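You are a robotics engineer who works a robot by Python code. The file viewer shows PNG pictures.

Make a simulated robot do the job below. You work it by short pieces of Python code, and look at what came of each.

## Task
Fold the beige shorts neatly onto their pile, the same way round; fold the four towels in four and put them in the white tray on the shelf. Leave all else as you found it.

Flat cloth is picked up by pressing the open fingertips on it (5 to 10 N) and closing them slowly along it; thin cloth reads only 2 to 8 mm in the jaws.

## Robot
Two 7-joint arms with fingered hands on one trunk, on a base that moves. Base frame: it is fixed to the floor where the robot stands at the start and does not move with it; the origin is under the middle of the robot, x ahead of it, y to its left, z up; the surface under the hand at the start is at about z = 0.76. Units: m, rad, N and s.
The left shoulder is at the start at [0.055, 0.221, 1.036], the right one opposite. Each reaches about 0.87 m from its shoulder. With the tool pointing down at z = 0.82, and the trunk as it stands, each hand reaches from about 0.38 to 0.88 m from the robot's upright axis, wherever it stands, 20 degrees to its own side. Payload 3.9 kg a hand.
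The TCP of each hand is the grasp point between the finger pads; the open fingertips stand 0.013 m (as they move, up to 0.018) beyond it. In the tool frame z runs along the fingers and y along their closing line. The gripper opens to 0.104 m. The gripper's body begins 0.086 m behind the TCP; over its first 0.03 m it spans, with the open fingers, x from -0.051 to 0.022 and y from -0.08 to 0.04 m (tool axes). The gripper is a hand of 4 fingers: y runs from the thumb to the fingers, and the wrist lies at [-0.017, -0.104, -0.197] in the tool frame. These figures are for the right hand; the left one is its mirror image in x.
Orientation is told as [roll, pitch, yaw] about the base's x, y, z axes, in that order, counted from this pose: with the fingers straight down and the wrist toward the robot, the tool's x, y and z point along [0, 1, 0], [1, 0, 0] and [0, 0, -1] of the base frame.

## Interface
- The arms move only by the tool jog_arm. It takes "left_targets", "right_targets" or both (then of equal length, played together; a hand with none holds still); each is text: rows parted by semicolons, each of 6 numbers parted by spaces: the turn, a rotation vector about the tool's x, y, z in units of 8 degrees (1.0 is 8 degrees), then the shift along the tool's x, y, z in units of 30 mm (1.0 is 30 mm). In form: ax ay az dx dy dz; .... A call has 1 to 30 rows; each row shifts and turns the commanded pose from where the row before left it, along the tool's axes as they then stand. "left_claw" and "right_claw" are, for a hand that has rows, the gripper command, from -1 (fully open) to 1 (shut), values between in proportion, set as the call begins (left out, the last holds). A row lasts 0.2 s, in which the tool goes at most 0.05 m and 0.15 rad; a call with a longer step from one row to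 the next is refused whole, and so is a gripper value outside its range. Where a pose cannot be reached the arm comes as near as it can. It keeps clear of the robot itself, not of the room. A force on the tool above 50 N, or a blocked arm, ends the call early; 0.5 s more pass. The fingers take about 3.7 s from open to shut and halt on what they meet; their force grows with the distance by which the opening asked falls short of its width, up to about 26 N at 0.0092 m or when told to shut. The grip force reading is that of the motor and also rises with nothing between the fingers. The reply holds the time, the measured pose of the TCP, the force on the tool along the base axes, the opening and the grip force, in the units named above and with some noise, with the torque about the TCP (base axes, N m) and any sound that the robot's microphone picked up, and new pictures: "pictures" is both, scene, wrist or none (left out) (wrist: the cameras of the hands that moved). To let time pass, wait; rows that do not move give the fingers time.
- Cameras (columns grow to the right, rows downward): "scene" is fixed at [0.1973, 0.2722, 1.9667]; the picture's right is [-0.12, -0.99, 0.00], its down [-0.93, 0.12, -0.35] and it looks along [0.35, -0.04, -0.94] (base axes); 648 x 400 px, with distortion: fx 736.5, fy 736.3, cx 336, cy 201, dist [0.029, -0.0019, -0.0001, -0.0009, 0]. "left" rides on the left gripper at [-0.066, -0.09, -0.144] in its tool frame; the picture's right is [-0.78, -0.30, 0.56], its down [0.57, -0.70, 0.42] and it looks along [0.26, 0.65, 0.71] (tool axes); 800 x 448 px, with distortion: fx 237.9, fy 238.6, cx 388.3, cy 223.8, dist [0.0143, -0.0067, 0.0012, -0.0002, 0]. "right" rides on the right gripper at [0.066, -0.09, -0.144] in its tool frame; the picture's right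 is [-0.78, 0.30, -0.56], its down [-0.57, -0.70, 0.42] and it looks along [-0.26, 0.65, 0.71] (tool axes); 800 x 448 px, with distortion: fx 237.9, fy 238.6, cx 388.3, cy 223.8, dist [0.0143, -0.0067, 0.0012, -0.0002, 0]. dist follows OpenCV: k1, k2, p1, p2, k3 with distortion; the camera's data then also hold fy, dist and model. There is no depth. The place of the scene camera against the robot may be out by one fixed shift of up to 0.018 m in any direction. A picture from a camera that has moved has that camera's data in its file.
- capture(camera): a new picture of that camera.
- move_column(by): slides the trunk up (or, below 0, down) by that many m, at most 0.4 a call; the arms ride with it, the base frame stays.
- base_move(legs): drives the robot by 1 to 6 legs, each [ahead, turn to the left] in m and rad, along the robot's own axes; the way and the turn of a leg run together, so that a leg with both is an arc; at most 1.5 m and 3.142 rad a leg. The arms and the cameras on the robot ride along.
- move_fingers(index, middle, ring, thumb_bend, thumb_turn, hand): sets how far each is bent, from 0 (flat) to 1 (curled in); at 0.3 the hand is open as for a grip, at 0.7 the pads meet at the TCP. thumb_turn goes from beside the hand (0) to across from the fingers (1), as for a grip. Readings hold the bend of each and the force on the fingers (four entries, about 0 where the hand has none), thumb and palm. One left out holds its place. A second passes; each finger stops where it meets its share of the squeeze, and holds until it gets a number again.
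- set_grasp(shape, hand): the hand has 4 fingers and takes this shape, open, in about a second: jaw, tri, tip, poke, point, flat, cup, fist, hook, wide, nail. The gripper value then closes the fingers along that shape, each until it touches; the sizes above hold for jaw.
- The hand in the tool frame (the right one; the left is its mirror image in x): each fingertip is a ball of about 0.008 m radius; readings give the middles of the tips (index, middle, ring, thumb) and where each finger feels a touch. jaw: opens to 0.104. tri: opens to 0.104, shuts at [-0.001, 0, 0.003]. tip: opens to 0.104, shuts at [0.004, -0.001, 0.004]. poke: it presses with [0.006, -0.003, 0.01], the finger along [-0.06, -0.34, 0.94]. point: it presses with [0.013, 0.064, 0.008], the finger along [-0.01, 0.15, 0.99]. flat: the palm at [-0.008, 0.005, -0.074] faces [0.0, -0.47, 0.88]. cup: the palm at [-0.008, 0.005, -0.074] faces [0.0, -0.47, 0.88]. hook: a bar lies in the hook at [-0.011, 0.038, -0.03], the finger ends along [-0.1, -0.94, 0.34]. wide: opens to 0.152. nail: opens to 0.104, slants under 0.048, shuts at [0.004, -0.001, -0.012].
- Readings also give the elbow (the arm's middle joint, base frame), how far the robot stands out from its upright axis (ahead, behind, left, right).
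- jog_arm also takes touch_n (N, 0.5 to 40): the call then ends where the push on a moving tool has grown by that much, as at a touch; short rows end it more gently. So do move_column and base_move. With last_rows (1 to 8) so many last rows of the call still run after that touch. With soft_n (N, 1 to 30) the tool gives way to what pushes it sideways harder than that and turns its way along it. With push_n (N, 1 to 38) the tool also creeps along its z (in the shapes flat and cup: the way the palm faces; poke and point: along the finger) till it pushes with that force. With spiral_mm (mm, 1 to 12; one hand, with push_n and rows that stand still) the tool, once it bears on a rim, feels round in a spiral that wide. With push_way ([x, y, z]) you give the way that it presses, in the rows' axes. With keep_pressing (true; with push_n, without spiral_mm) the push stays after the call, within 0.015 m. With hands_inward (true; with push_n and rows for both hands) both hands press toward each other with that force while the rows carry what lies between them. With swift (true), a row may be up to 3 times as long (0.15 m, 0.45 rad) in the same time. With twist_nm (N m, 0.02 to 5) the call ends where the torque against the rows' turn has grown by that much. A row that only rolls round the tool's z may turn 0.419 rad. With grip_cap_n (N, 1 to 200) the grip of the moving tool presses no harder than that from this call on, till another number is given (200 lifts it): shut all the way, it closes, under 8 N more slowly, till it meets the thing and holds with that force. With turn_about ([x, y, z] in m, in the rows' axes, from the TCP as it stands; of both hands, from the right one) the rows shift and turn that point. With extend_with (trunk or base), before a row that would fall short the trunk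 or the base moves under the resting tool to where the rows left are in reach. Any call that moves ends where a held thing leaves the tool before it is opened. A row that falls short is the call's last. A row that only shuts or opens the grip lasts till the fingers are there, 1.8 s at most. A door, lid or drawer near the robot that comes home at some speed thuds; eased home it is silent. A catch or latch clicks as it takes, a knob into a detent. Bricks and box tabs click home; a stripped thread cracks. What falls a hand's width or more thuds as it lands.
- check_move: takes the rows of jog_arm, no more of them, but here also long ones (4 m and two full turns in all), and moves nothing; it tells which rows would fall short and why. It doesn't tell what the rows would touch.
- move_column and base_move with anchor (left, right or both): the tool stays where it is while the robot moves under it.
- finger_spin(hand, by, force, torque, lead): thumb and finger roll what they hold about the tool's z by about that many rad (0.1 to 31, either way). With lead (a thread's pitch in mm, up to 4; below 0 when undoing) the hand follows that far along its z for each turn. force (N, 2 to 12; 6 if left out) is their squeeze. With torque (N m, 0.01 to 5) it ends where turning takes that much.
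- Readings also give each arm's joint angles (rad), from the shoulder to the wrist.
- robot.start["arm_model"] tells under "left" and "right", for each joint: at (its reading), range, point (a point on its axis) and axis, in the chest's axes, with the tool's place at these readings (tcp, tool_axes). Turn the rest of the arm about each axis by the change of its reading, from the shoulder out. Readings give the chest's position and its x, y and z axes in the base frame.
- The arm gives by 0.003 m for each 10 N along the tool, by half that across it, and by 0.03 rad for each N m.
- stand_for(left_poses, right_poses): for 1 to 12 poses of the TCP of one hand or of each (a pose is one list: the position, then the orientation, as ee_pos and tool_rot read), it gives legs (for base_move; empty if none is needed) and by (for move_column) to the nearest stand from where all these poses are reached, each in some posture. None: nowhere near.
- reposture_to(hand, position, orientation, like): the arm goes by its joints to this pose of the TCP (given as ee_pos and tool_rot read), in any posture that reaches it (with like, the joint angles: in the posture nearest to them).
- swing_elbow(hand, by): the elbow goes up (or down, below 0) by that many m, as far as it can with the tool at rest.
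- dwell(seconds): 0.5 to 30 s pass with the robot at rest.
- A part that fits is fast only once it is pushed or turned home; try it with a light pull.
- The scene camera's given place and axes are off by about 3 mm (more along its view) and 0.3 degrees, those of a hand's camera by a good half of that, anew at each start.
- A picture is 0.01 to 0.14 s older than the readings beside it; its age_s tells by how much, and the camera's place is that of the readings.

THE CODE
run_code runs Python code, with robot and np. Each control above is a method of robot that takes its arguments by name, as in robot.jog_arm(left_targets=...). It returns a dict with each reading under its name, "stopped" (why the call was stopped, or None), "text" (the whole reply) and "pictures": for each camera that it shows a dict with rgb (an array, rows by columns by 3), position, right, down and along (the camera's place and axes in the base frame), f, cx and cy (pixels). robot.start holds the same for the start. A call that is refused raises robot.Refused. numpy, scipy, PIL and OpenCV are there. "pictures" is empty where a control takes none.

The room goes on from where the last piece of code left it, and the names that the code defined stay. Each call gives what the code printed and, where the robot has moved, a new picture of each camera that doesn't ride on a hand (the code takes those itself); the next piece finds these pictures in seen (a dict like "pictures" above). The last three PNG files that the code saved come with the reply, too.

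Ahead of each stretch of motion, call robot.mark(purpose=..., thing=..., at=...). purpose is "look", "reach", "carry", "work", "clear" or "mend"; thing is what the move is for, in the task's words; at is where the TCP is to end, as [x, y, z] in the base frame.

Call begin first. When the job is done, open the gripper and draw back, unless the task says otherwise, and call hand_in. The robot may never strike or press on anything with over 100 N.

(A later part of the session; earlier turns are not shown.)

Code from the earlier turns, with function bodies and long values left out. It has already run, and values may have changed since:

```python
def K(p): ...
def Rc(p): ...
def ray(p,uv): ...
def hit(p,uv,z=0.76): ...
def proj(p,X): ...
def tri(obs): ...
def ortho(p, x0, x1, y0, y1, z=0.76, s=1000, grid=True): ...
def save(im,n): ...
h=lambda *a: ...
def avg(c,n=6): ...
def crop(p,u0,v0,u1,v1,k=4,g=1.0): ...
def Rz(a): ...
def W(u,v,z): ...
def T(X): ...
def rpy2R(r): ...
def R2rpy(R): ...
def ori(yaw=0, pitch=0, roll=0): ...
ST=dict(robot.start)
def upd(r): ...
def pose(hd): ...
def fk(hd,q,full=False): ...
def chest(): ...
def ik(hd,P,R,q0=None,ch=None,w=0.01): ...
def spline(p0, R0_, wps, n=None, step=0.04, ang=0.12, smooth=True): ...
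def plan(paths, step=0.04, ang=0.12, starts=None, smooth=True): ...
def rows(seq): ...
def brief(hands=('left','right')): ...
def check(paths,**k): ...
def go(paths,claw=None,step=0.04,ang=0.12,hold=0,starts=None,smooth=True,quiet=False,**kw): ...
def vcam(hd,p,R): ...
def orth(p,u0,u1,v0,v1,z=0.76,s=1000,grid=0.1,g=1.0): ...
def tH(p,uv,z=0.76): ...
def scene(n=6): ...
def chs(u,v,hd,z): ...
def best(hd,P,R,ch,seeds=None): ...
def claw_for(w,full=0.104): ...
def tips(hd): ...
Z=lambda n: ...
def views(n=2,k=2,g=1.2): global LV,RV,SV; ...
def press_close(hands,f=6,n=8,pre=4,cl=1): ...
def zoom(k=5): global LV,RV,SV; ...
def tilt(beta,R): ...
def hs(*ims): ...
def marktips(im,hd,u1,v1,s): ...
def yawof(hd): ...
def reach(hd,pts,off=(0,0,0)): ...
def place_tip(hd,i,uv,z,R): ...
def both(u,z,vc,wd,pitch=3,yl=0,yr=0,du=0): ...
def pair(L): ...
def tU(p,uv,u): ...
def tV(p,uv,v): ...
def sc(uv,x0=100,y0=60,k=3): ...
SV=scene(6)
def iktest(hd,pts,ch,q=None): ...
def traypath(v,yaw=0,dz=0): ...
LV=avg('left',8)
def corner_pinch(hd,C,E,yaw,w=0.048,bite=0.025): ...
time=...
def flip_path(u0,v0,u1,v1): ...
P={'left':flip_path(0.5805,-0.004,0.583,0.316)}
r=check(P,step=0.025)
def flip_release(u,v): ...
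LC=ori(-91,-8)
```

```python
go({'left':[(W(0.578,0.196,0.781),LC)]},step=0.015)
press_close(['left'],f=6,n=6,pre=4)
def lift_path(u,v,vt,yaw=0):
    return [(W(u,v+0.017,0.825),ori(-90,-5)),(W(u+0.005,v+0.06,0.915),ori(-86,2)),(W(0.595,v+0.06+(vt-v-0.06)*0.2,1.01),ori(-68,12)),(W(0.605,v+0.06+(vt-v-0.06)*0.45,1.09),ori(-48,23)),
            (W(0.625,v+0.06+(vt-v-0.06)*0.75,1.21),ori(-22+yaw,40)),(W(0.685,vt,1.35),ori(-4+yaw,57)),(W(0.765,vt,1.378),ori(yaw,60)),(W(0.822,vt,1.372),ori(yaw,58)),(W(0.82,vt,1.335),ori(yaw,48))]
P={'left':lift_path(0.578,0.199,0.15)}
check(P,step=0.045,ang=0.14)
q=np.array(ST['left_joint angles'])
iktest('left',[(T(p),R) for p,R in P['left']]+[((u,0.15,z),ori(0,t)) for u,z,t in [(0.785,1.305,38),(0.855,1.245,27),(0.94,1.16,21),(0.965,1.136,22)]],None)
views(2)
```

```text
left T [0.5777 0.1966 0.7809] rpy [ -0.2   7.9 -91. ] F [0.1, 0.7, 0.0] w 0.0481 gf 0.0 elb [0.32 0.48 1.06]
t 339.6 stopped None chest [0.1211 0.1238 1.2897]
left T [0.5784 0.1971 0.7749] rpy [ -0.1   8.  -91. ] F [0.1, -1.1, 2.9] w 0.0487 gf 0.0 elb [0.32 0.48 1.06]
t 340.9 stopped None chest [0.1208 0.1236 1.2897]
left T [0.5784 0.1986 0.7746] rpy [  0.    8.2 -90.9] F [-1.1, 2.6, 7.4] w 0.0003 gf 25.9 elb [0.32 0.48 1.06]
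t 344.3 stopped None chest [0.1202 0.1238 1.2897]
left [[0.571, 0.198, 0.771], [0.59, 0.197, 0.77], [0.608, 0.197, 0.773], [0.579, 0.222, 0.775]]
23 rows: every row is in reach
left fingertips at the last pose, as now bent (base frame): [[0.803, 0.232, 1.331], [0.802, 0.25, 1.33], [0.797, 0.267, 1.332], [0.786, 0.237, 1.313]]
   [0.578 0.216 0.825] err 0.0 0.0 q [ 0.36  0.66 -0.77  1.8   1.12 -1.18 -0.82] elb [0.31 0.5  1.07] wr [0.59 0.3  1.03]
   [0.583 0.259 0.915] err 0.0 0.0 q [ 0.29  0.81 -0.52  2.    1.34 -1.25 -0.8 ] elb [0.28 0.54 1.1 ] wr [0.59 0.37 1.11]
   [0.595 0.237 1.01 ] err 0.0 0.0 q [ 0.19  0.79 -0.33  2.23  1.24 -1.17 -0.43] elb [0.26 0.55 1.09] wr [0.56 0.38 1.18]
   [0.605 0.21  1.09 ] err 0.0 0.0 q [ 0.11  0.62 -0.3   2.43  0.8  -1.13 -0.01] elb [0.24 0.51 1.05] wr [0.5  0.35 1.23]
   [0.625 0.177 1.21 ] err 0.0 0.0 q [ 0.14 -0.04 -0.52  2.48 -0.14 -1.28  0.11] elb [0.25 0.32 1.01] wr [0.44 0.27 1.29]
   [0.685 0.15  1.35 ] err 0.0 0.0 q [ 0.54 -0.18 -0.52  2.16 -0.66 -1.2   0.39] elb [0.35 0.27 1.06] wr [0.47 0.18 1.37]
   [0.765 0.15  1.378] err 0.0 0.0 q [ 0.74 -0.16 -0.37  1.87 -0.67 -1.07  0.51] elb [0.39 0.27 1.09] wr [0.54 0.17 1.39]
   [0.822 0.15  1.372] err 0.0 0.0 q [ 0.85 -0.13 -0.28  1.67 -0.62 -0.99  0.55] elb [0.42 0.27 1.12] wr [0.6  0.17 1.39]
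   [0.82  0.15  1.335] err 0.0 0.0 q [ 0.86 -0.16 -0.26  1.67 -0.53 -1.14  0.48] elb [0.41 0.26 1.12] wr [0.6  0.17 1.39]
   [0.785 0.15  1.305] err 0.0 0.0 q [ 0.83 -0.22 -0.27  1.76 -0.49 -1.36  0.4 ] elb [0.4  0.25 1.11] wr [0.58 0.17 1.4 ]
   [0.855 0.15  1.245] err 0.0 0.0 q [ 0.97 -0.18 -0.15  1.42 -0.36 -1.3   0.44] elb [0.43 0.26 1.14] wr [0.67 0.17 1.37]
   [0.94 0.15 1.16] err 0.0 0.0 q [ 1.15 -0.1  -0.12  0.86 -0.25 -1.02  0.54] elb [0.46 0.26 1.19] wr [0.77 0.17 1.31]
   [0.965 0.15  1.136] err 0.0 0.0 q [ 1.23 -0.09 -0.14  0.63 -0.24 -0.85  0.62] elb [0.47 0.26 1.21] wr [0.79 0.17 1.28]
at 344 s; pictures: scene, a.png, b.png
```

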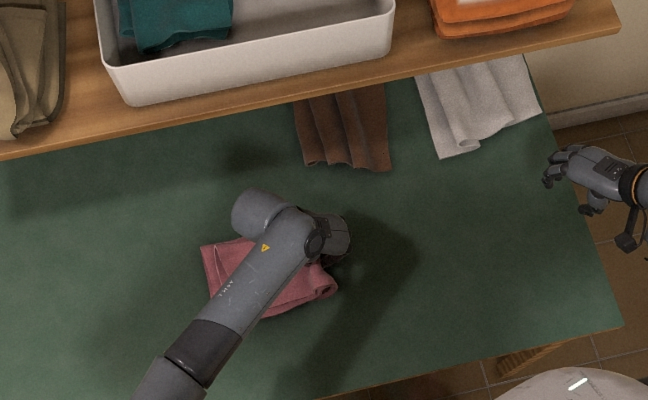

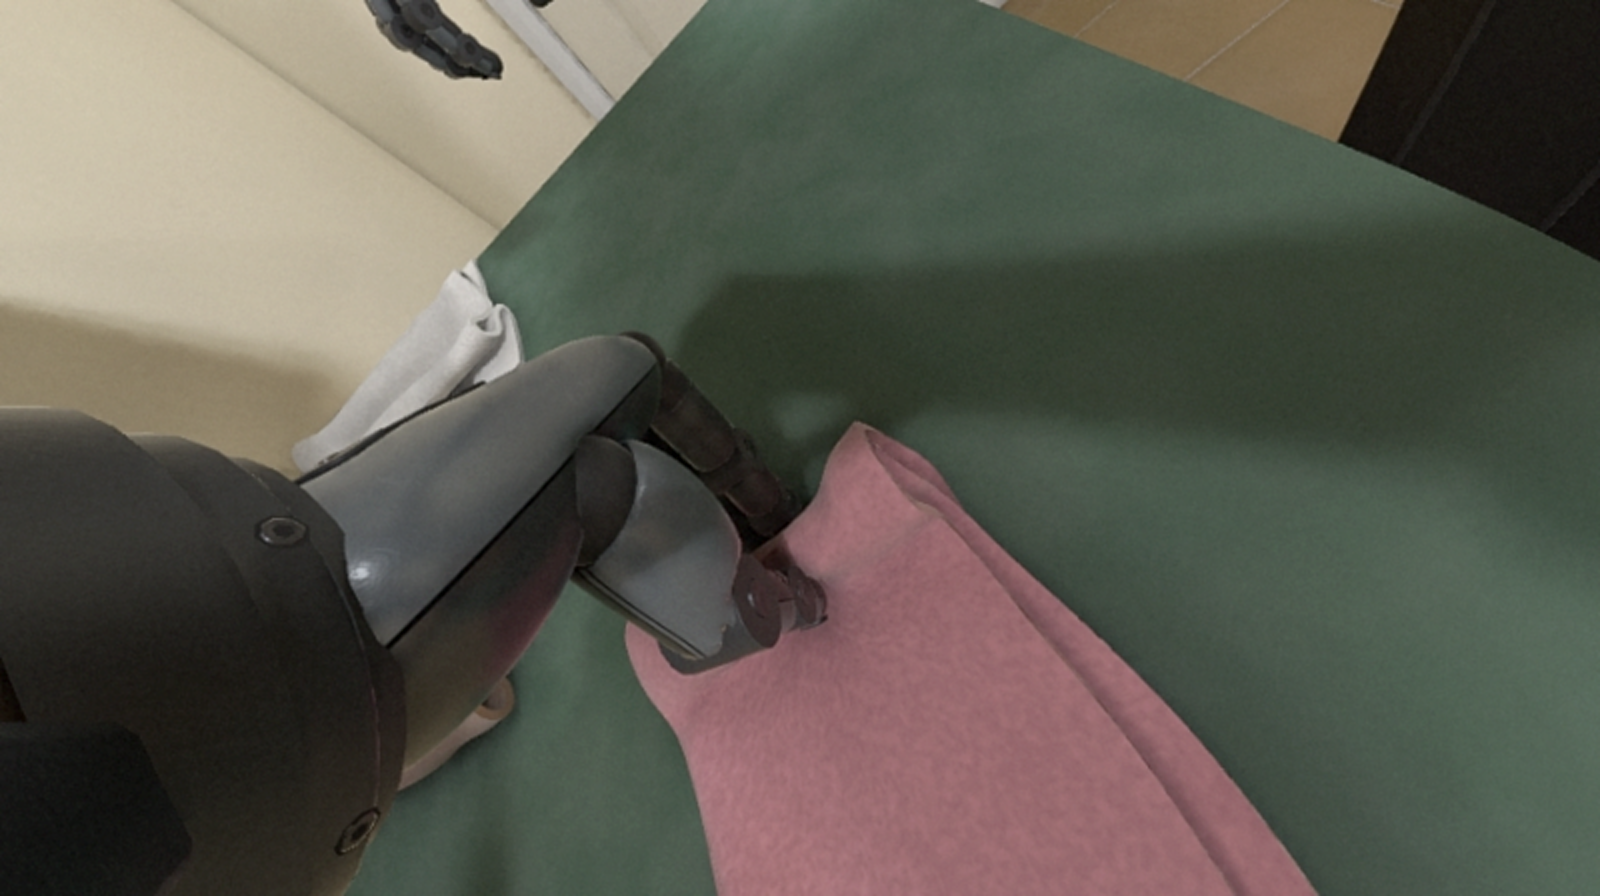

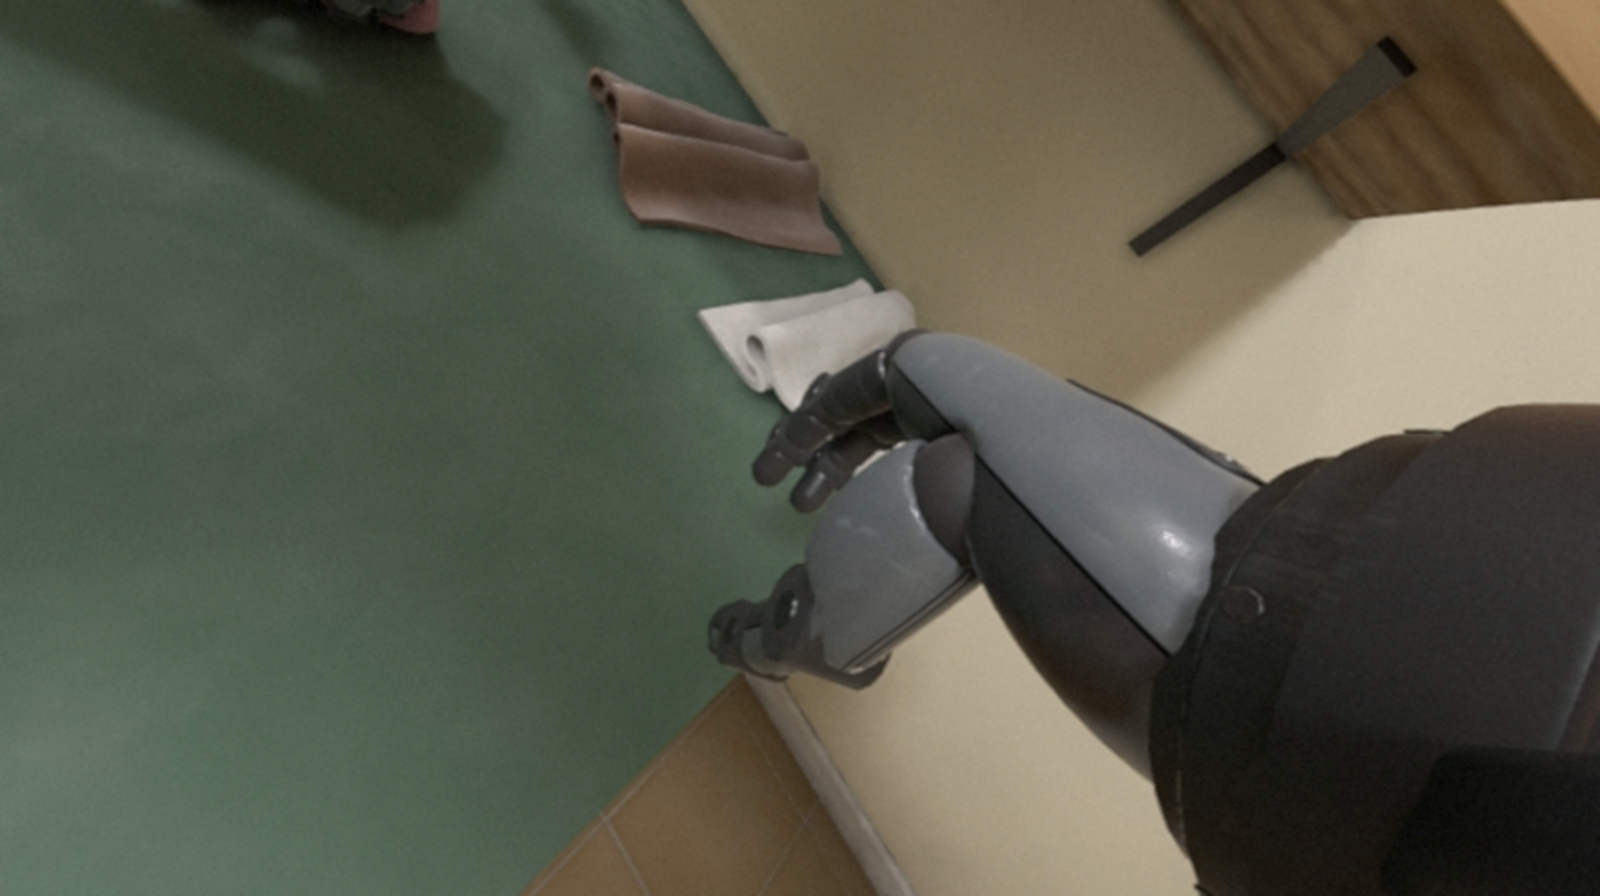

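```python
robot.mark(purpose='carry',thing='pink towel',at=W(0.965,0.15,1.134).tolist())
LP=lift_path(0.578,0.199,0.15)
go({'left':LP[:6]},step=0.035,ang=0.12)
time.sleep(1.0)
views(1)
save(crop(SV,150,0,500,220,4,1.2),'c.png')
```

```text
left T [0.6853 0.1515 1.3482] rpy [  0.  -56.7  -4.1] F [0.2, 0.5, -1.2] w 0.0 gf 25.7 elb [0.4  0.37 1.09]
t 349.3 stopped None chest [0.121  0.1241 1.2899]
at 351 s; pictures: scene, a.png, b.png, c.png
```

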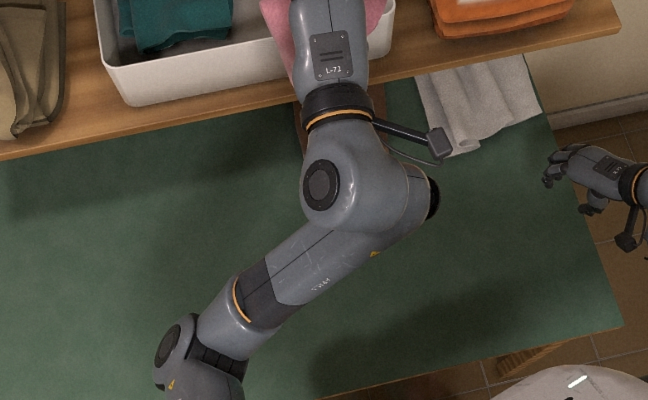

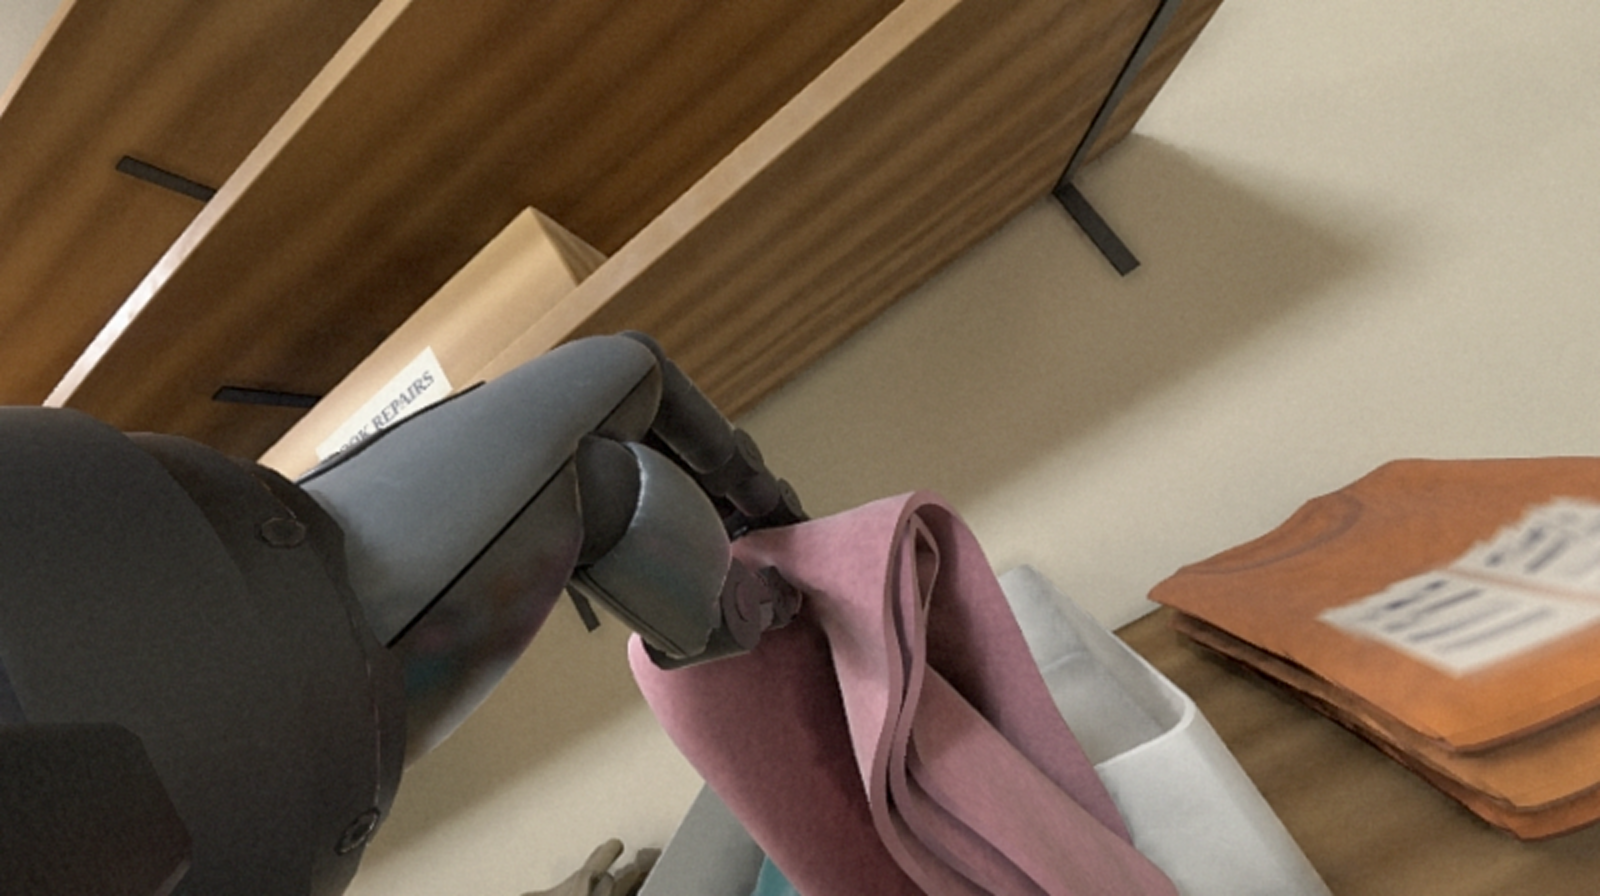

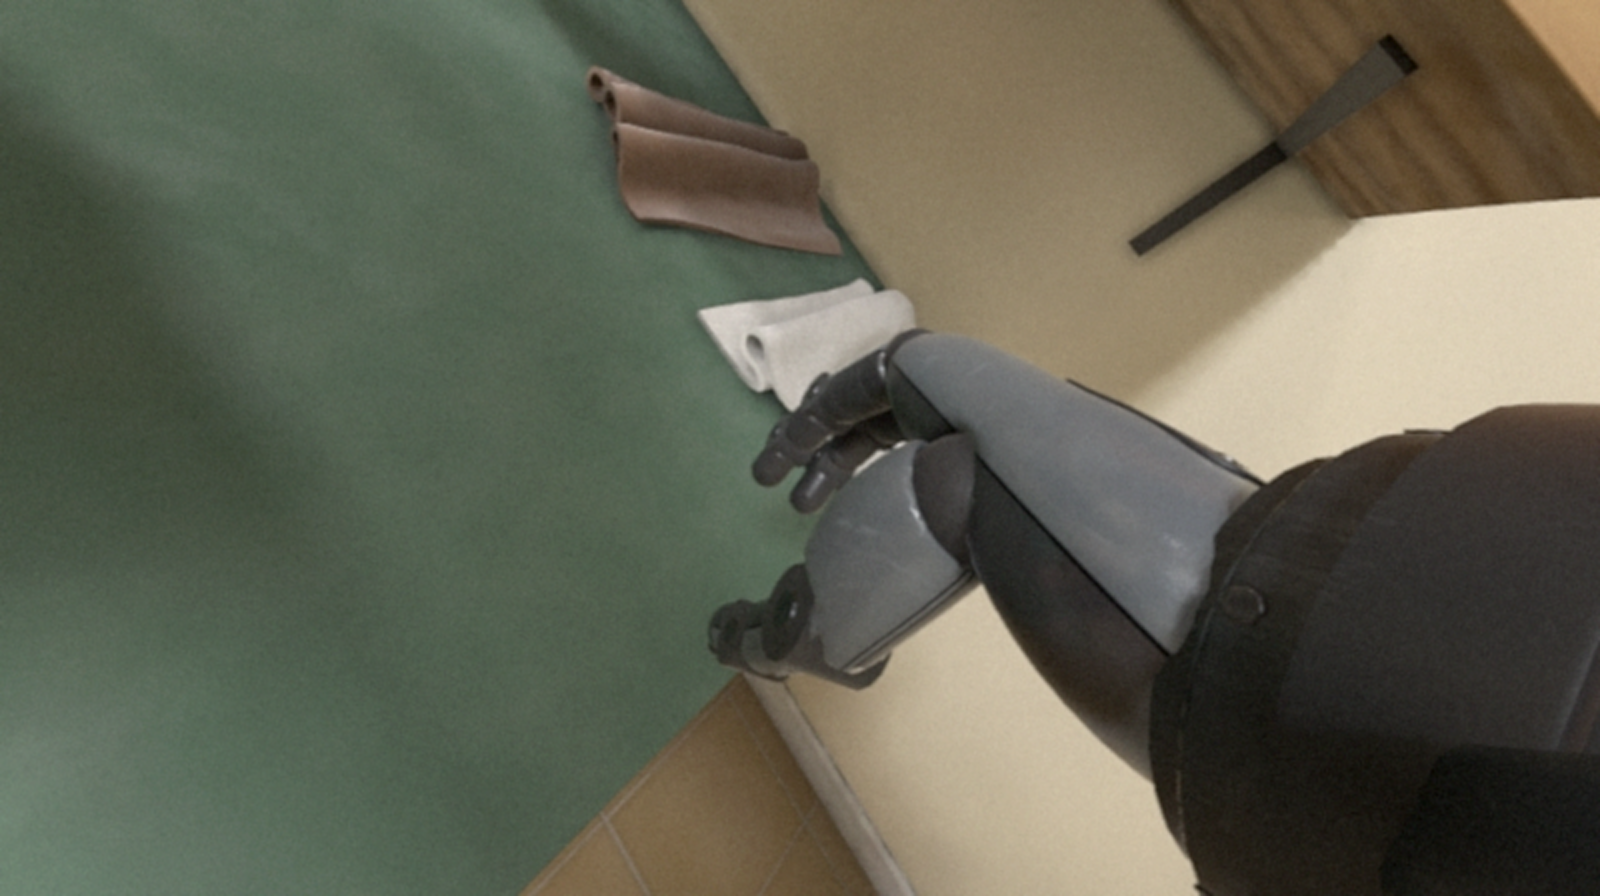

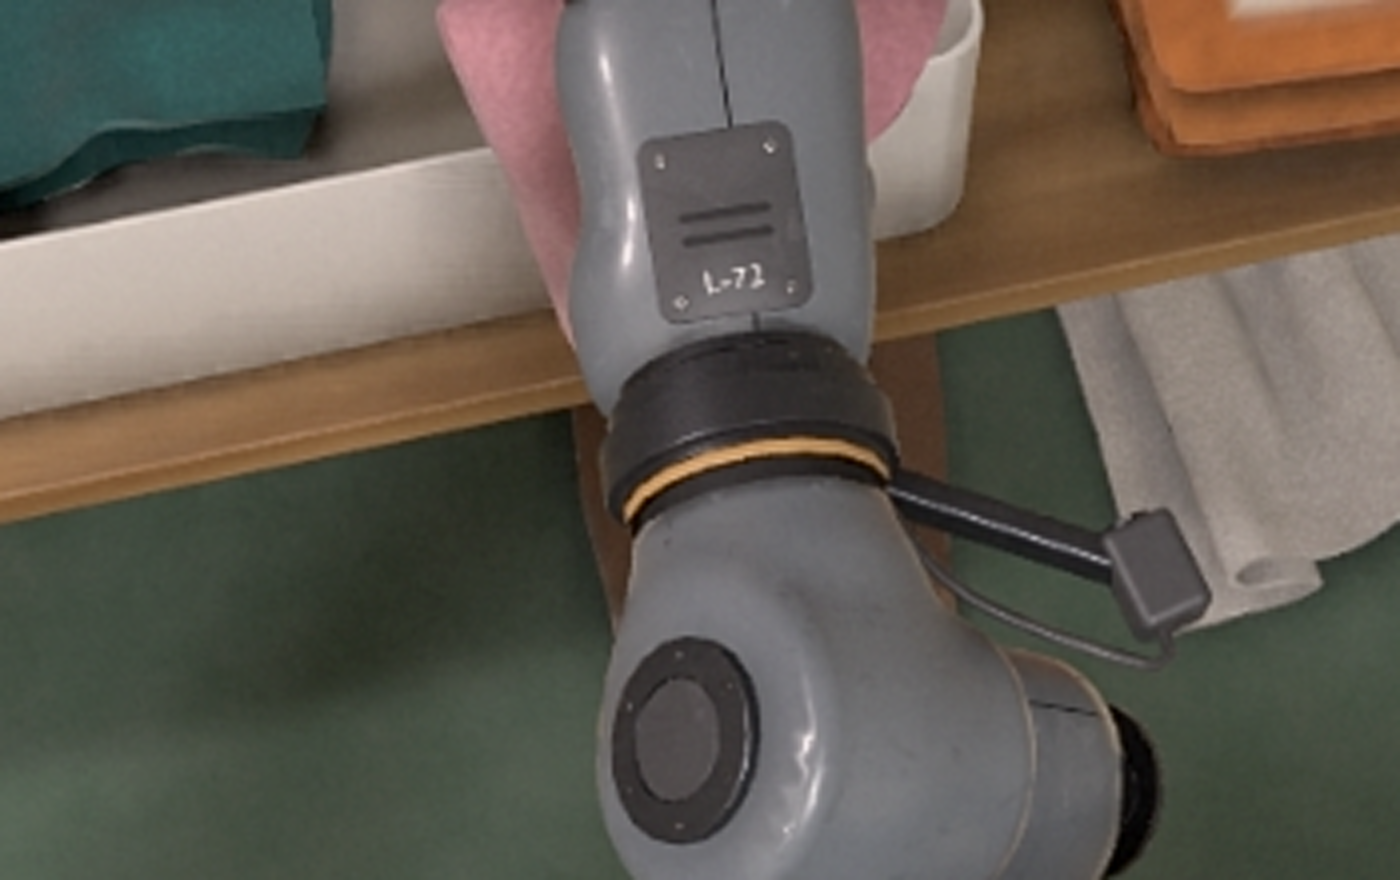

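```python
def lay_path(v,dz=0,yaw=0):
    return [(W(u,v,z+(dz if i>2 else 0)),ori(yaw,t)) for i,(u,z,t) in enumerate([(0.765,1.378,60),(0.818,1.372,58),(0.812,1.338,49),(0.774,1.306,38),(0.792,1.277,32),(0.84,1.247,27),(0.89,1.202,23),(0.928,1.162,21),(0.952,1.135,20)])]
P={'left':lay_path(0.152)}
r=check(P,step=0.025,ang=0.1)
if 'every row' in r['text']:
    go(P,step=0.022,ang=0.1)
    views(2)
    save(crop(SV,130,0,430,130,4,1.4),'b.png')
```

```text
20 rows: every row is in reach
left fingertips at the last pose, as now bent (base frame): [[0.935, 0.245, 1.133], [0.937, 0.264, 1.131], [0.932, 0.282, 1.135], [0.913, 0.259, 1.128]]
left T [0.9521 0.1495 1.1356] rpy [ -0.3 -20.3  -0.1] F [0.3, 0.4, 0.3] w 0.0 gf 25.7 elb [0.48 0.32 1.21]
t 355.5 stopped None chest [0.1208 0.1239 1.2895]
at 356 s; pictures: scene, a.png, b.png
```

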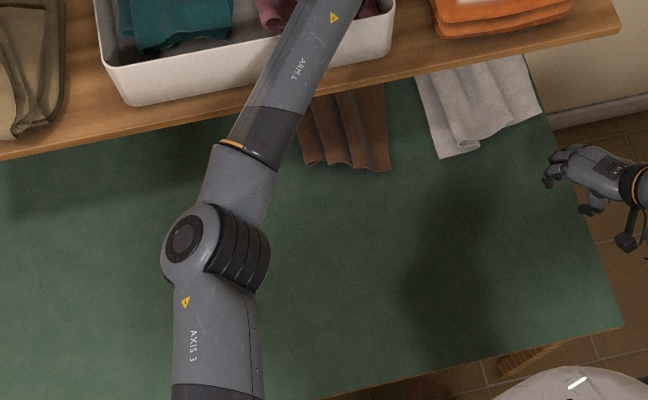

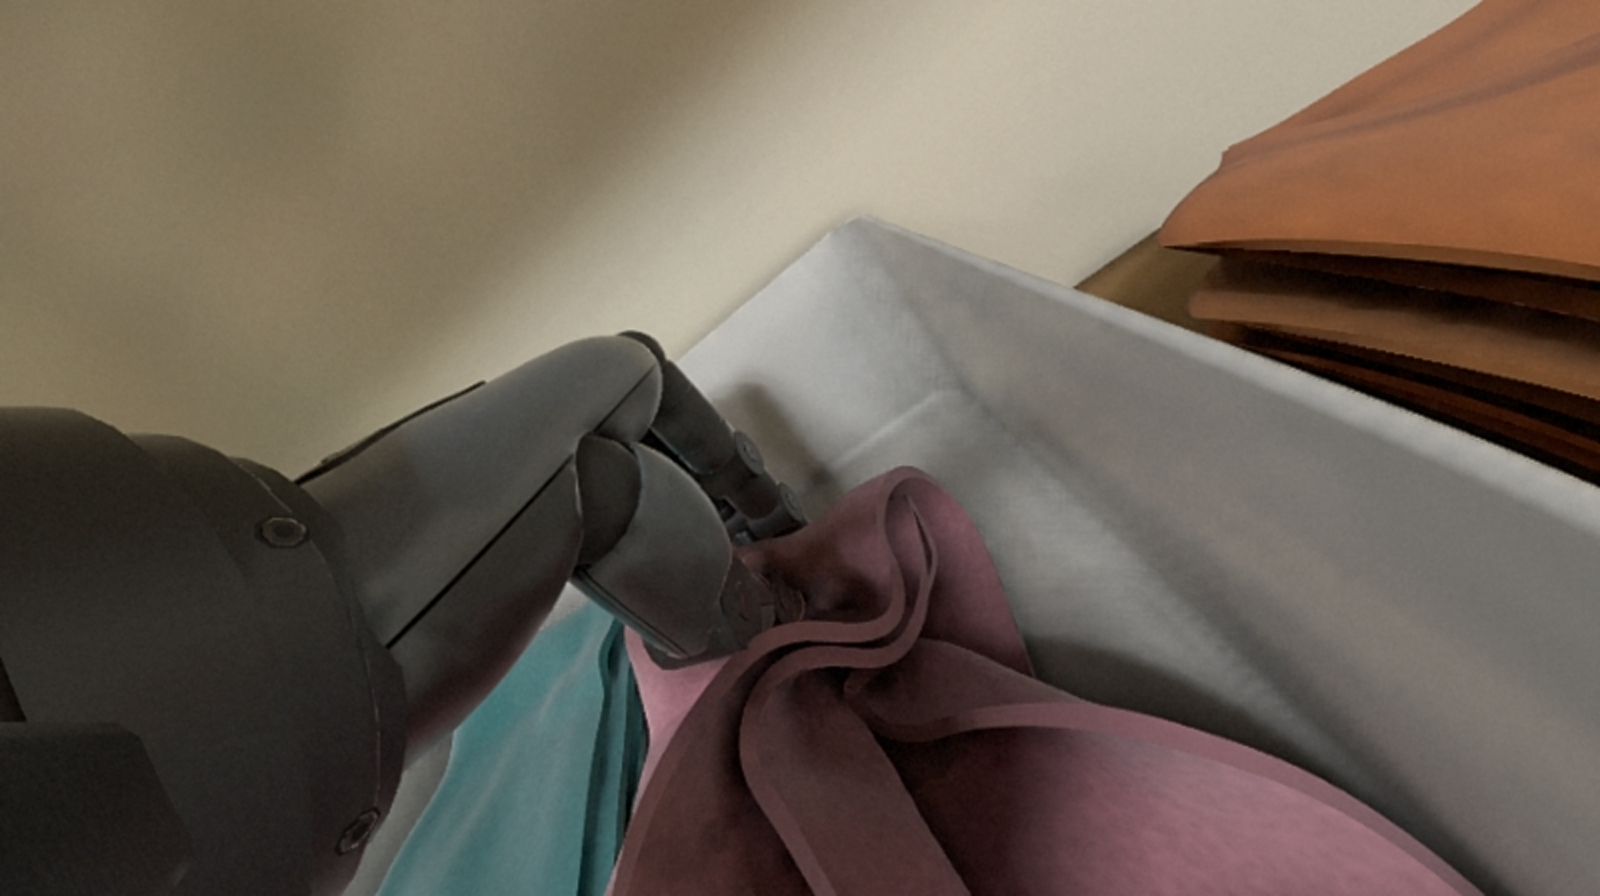

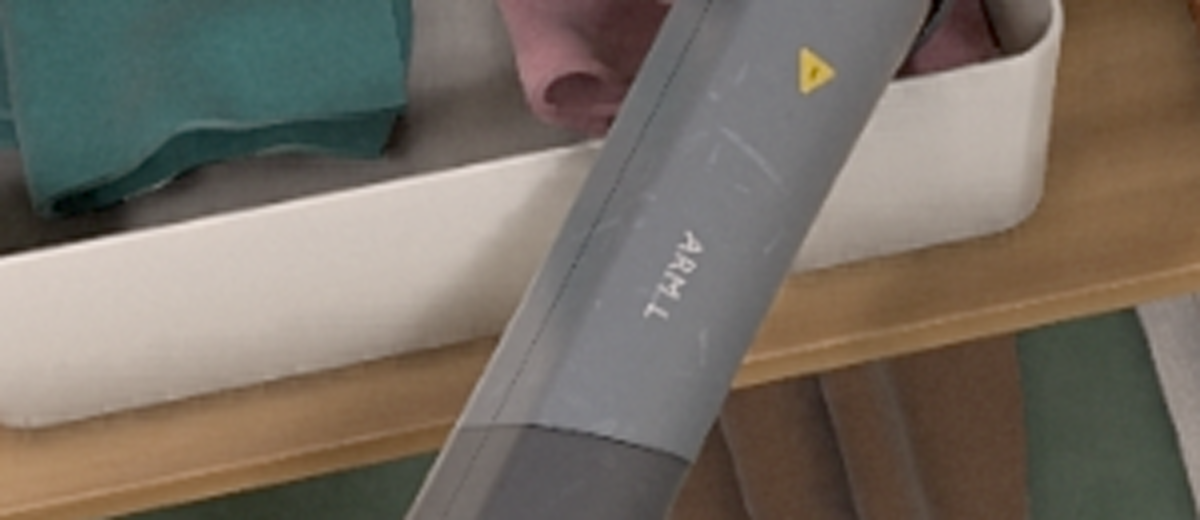

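```python
print(T(LV['position']).round(3))
for nm,pts in [('l1',[(880,630),(780,632),(700,700),(640,830),(615,890)]),('l2',[(770,672),(745,740),(825,890)]),('l3',[(850,690),(930,735),(1080,712),(1280,770),(1480,890)]),('l4',[(960,510),(1030,670)]),('left',[(628,635),(650,740)])]:
    for uv in pts: print(nm,uv,[tH(LV,h(*uv),z).round(3).tolist()[:2] for z in (1.11,1.13,1.15,1.17)])
for uv in [(500,10),(535,110),(575,75),(610,130),(990,60)]: print(uv,[tH(SV,sc(uv,130,0,4),z).round(3).tolist()[:2] for z in (1.11,1.13,1.15)])
LV=avg('left',6);save(crop(LV,170,210,780,448,2.6,1.9),'a.png')
```

```text
[0.817 0.085 1.239]
l1 (880, 630) [[0.918, 0.134], [0.903, 0.126], [0.887, 0.119], [0.871, 0.111]]
l1 (780, 632) [[0.94, 0.173], [0.921, 0.159], [0.902, 0.146], [0.883, 0.132]]
l1 (700, 700) [[0.932, 0.215], [0.914, 0.195], [0.896, 0.175], [0.878, 0.155]]
l1 (640, 830) [[0.897, 0.24], [0.885, 0.216], [0.872, 0.192], [0.86, 0.168]]
l1 (615, 890) [[0.883, 0.248], [0.873, 0.223], [0.863, 0.198], [0.853, 0.173]]
l2 (770, 672) [[0.926, 0.179], [0.909, 0.165], [0.892, 0.15], [0.876, 0.136]]
l2 (745, 740) [[0.907, 0.192], [0.893, 0.176], [0.879, 0.159], [0.865, 0.143]]
l2 (825, 890) [[0.862, 0.168], [0.855, 0.155], [0.848, 0.143], [0.841, 0.13]]
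l3 (850, 690) [[0.905, 0.149], [0.891, 0.139], [0.878, 0.129], [0.864, 0.12]]
l3 (930, 735) [[0.883, 0.129], [0.873, 0.123], [0.863, 0.116], [0.853, 0.109]]
l3 (1080, 712) [[0.874, 0.094], [0.865, 0.093], [0.856, 0.091], [0.848, 0.09]]
l3 (1280, 770) [[0.853, 0.07], [0.848, 0.073], [0.842, 0.075], [0.837, 0.077]]
l3 (1480, 890) [[0.833, 0.061], [0.831, 0.065], [0.828, 0.068], [0.826, 0.072]]
l4 (960, 510) [[0.945, 0.091], [0.925, 0.09], [0.905, 0.089], [0.886, 0.088]]
l4 (1030, 670) [[0.887, 0.099], [0.876, 0.097], [0.865, 0.095], [0.854, 0.093]]
left (628, 635) [[0.994, 0.271], [0.966, 0.243], [0.939, 0.214], [0.912, 0.185]]
left (650, 740) [[0.927, 0.241], [0.91, 0.217], [0.893, 0.193], [0.876, 0.169]]
(500, 10) [[0.865, 0.221], [0.851, 0.222], [0.836, 0.223]]
(535, 110) [[0.823, 0.217], [0.81, 0.218], [0.796, 0.219]]
(575, 75) [[0.834, 0.201], [0.82, 0.203], [0.806, 0.204]]
(610, 130) [[0.81, 0.194], [0.796, 0.196], [0.783, 0.197]]
(990, 60) [[0.807, 0.062], [0.794, 0.066], [0.781, 0.071]]
at 356 s; pictures: a.png
```

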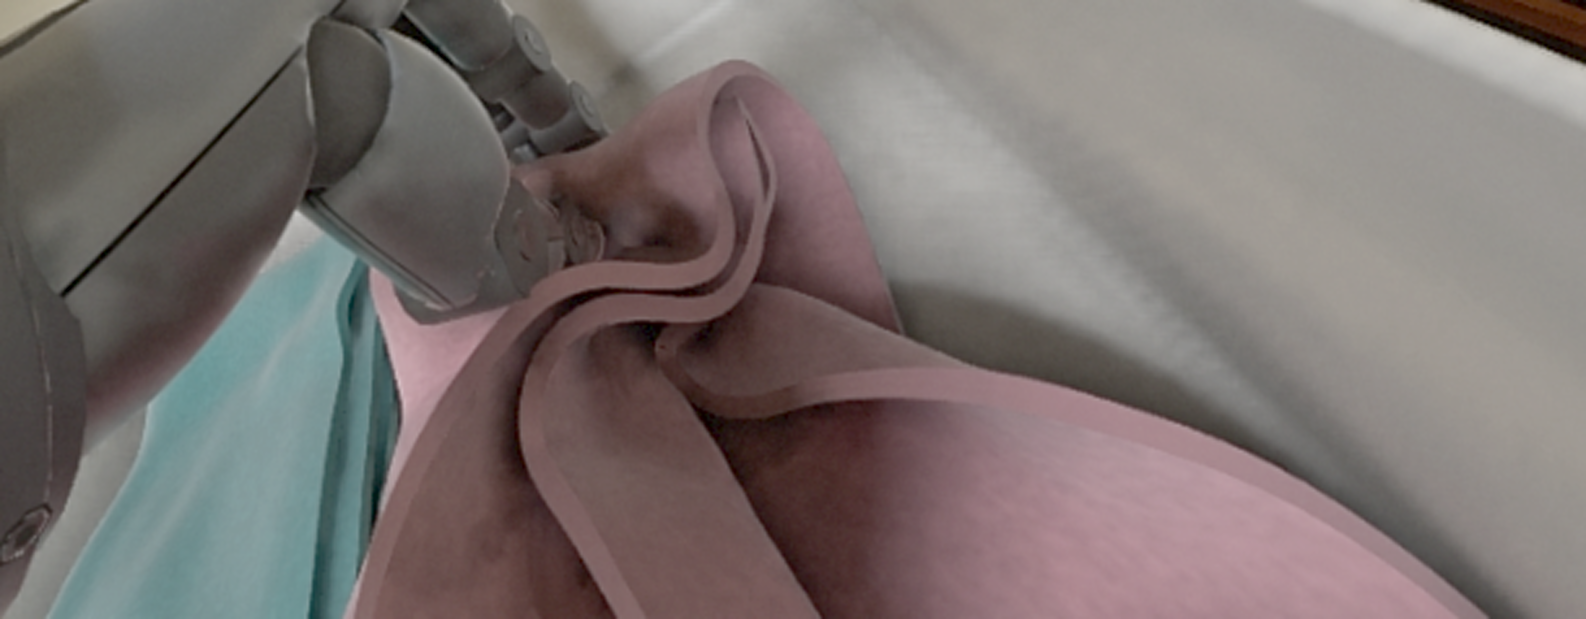

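```python
robot.mark(purpose='mend',thing='pink towel',at=W(0.80,0.155,1.305).tolist())
P={'left':[(W(0.925,0.152,1.18),ori(0,20)),(W(0.865,0.153,1.25),ori(0,21)),(W(0.81,0.155,1.305),ori(0,24))]}
r=check(P,step=0.025,ang=0.1)
if 'every row' in r['text']:
    go(P,step=0.025,ang=0.1)
    time.sleep(1.0)
    views(1)
    save(crop(SV,130,0,430,130,4,1.4),'b.png')
```

```text
9 rows: every row is in reach
left fingertips at the last pose, as now bent (base frame): [[0.79, 0.235, 1.302], [0.794, 0.254, 1.301], [0.788, 0.272, 1.305], [0.771, 0.249, 1.295]]
left T [0.8109 0.156  1.304 ] rpy [ -0.2 -24.2   0.2] F [0.5, 0.7, -1.4] w 0.0 gf 25.6 elb [0.48 0.38 1.21]
t 357.9 stopped None chest [0.1215 0.1238 1.2905]
at 359 s; pictures: scene, a.png, b.png
```

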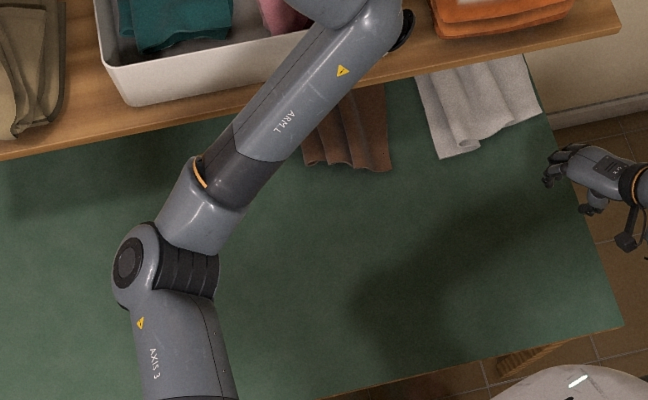

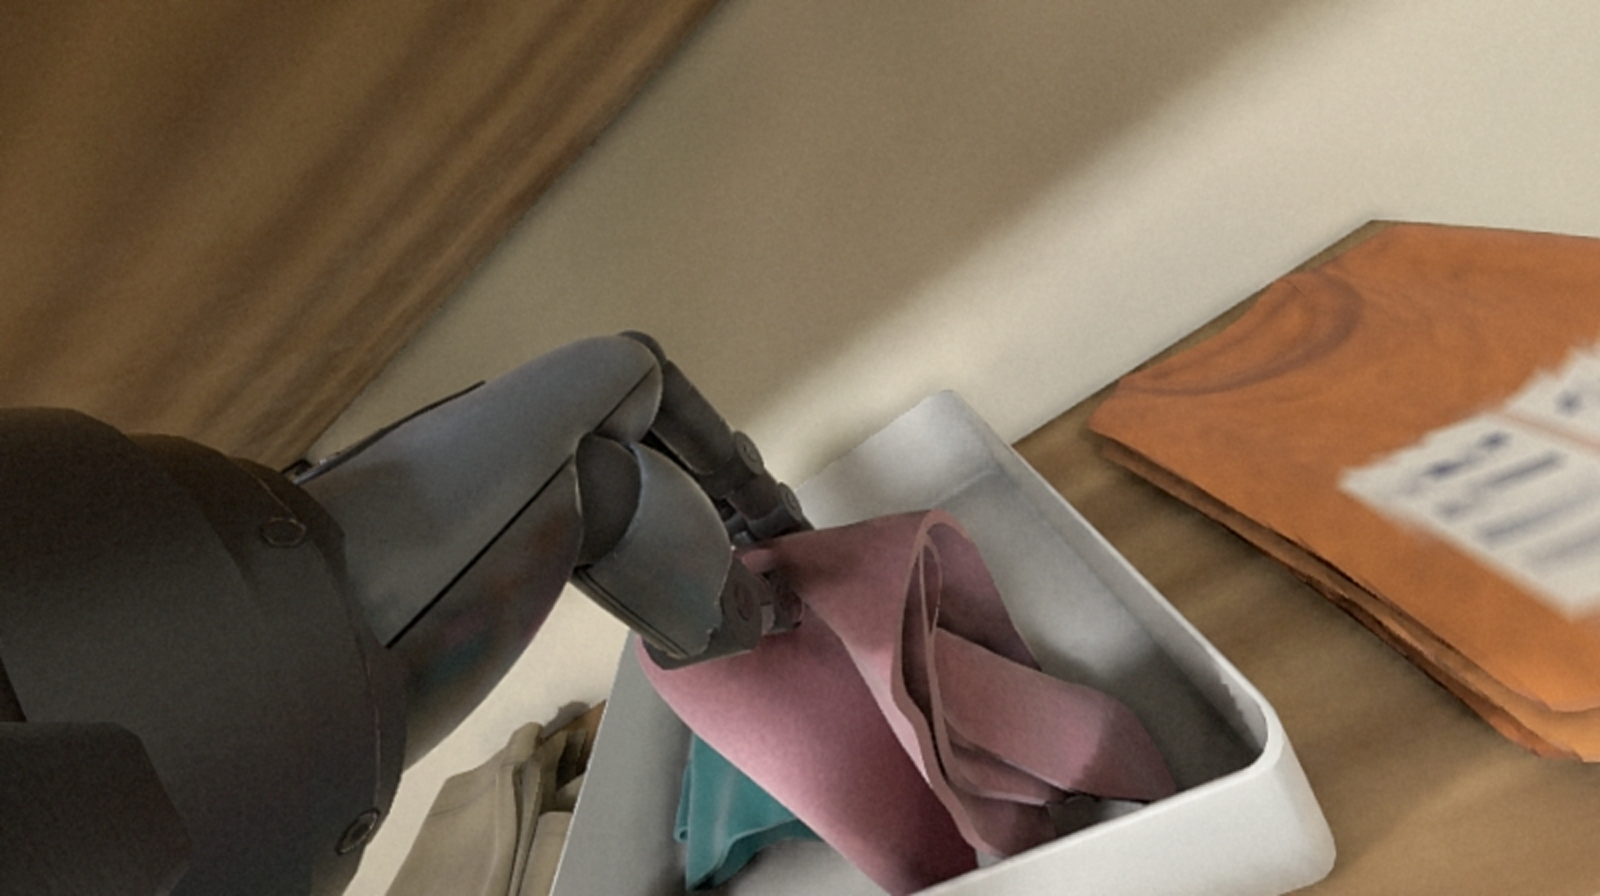

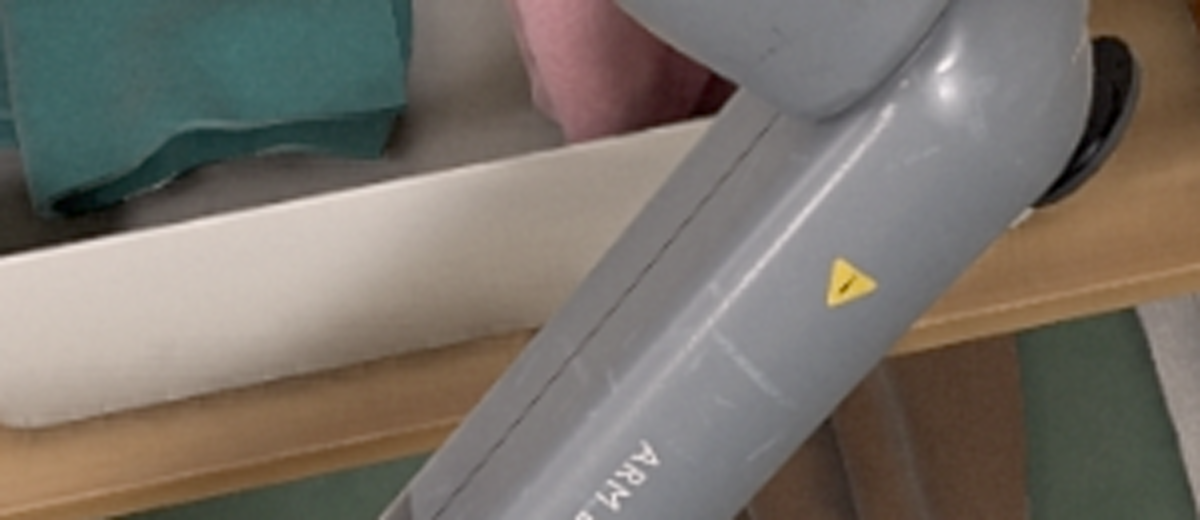

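```python
v=0.157
P={'left':[(W(u,v,z),ori(0,t)) for u,z,t in [(0.80,1.345,45),(0.78,1.38,60),(0.72,1.388,60),(0.668,1.375,52),(0.668,1.325,36),(0.705,1.292,25)]]}
r=check(P,step=0.03,ang=0.12)
if 'every row' in r['text']:
    robot.mark(purpose='mend',thing='pink towel',at=W(0.705,v,1.292).tolist())
    go(P,step=0.03,ang=0.12)
    time.sleep(1.0)
    views(1)
    save(crop(SV,130,0,480,200,4,1.4),'b.png')
```

```text
13 rows: every row is in reach
left fingertips at the last pose, as now bent (base frame): [[0.685, 0.224, 1.29], [0.688, 0.243, 1.29], [0.682, 0.261, 1.293], [0.665, 0.238, 1.283]]
left T [0.7037 0.1565 1.2938] rpy [  0.1 -24.8  -0.2] F [-0.2, 0.3, -1.0] w 0.0 gf 26.0 elb [0.45 0.38 1.16]
t 362.6 stopped None chest [0.1205 0.1238 1.2895]
at 364 s; pictures: scene, a.png, b.png
```

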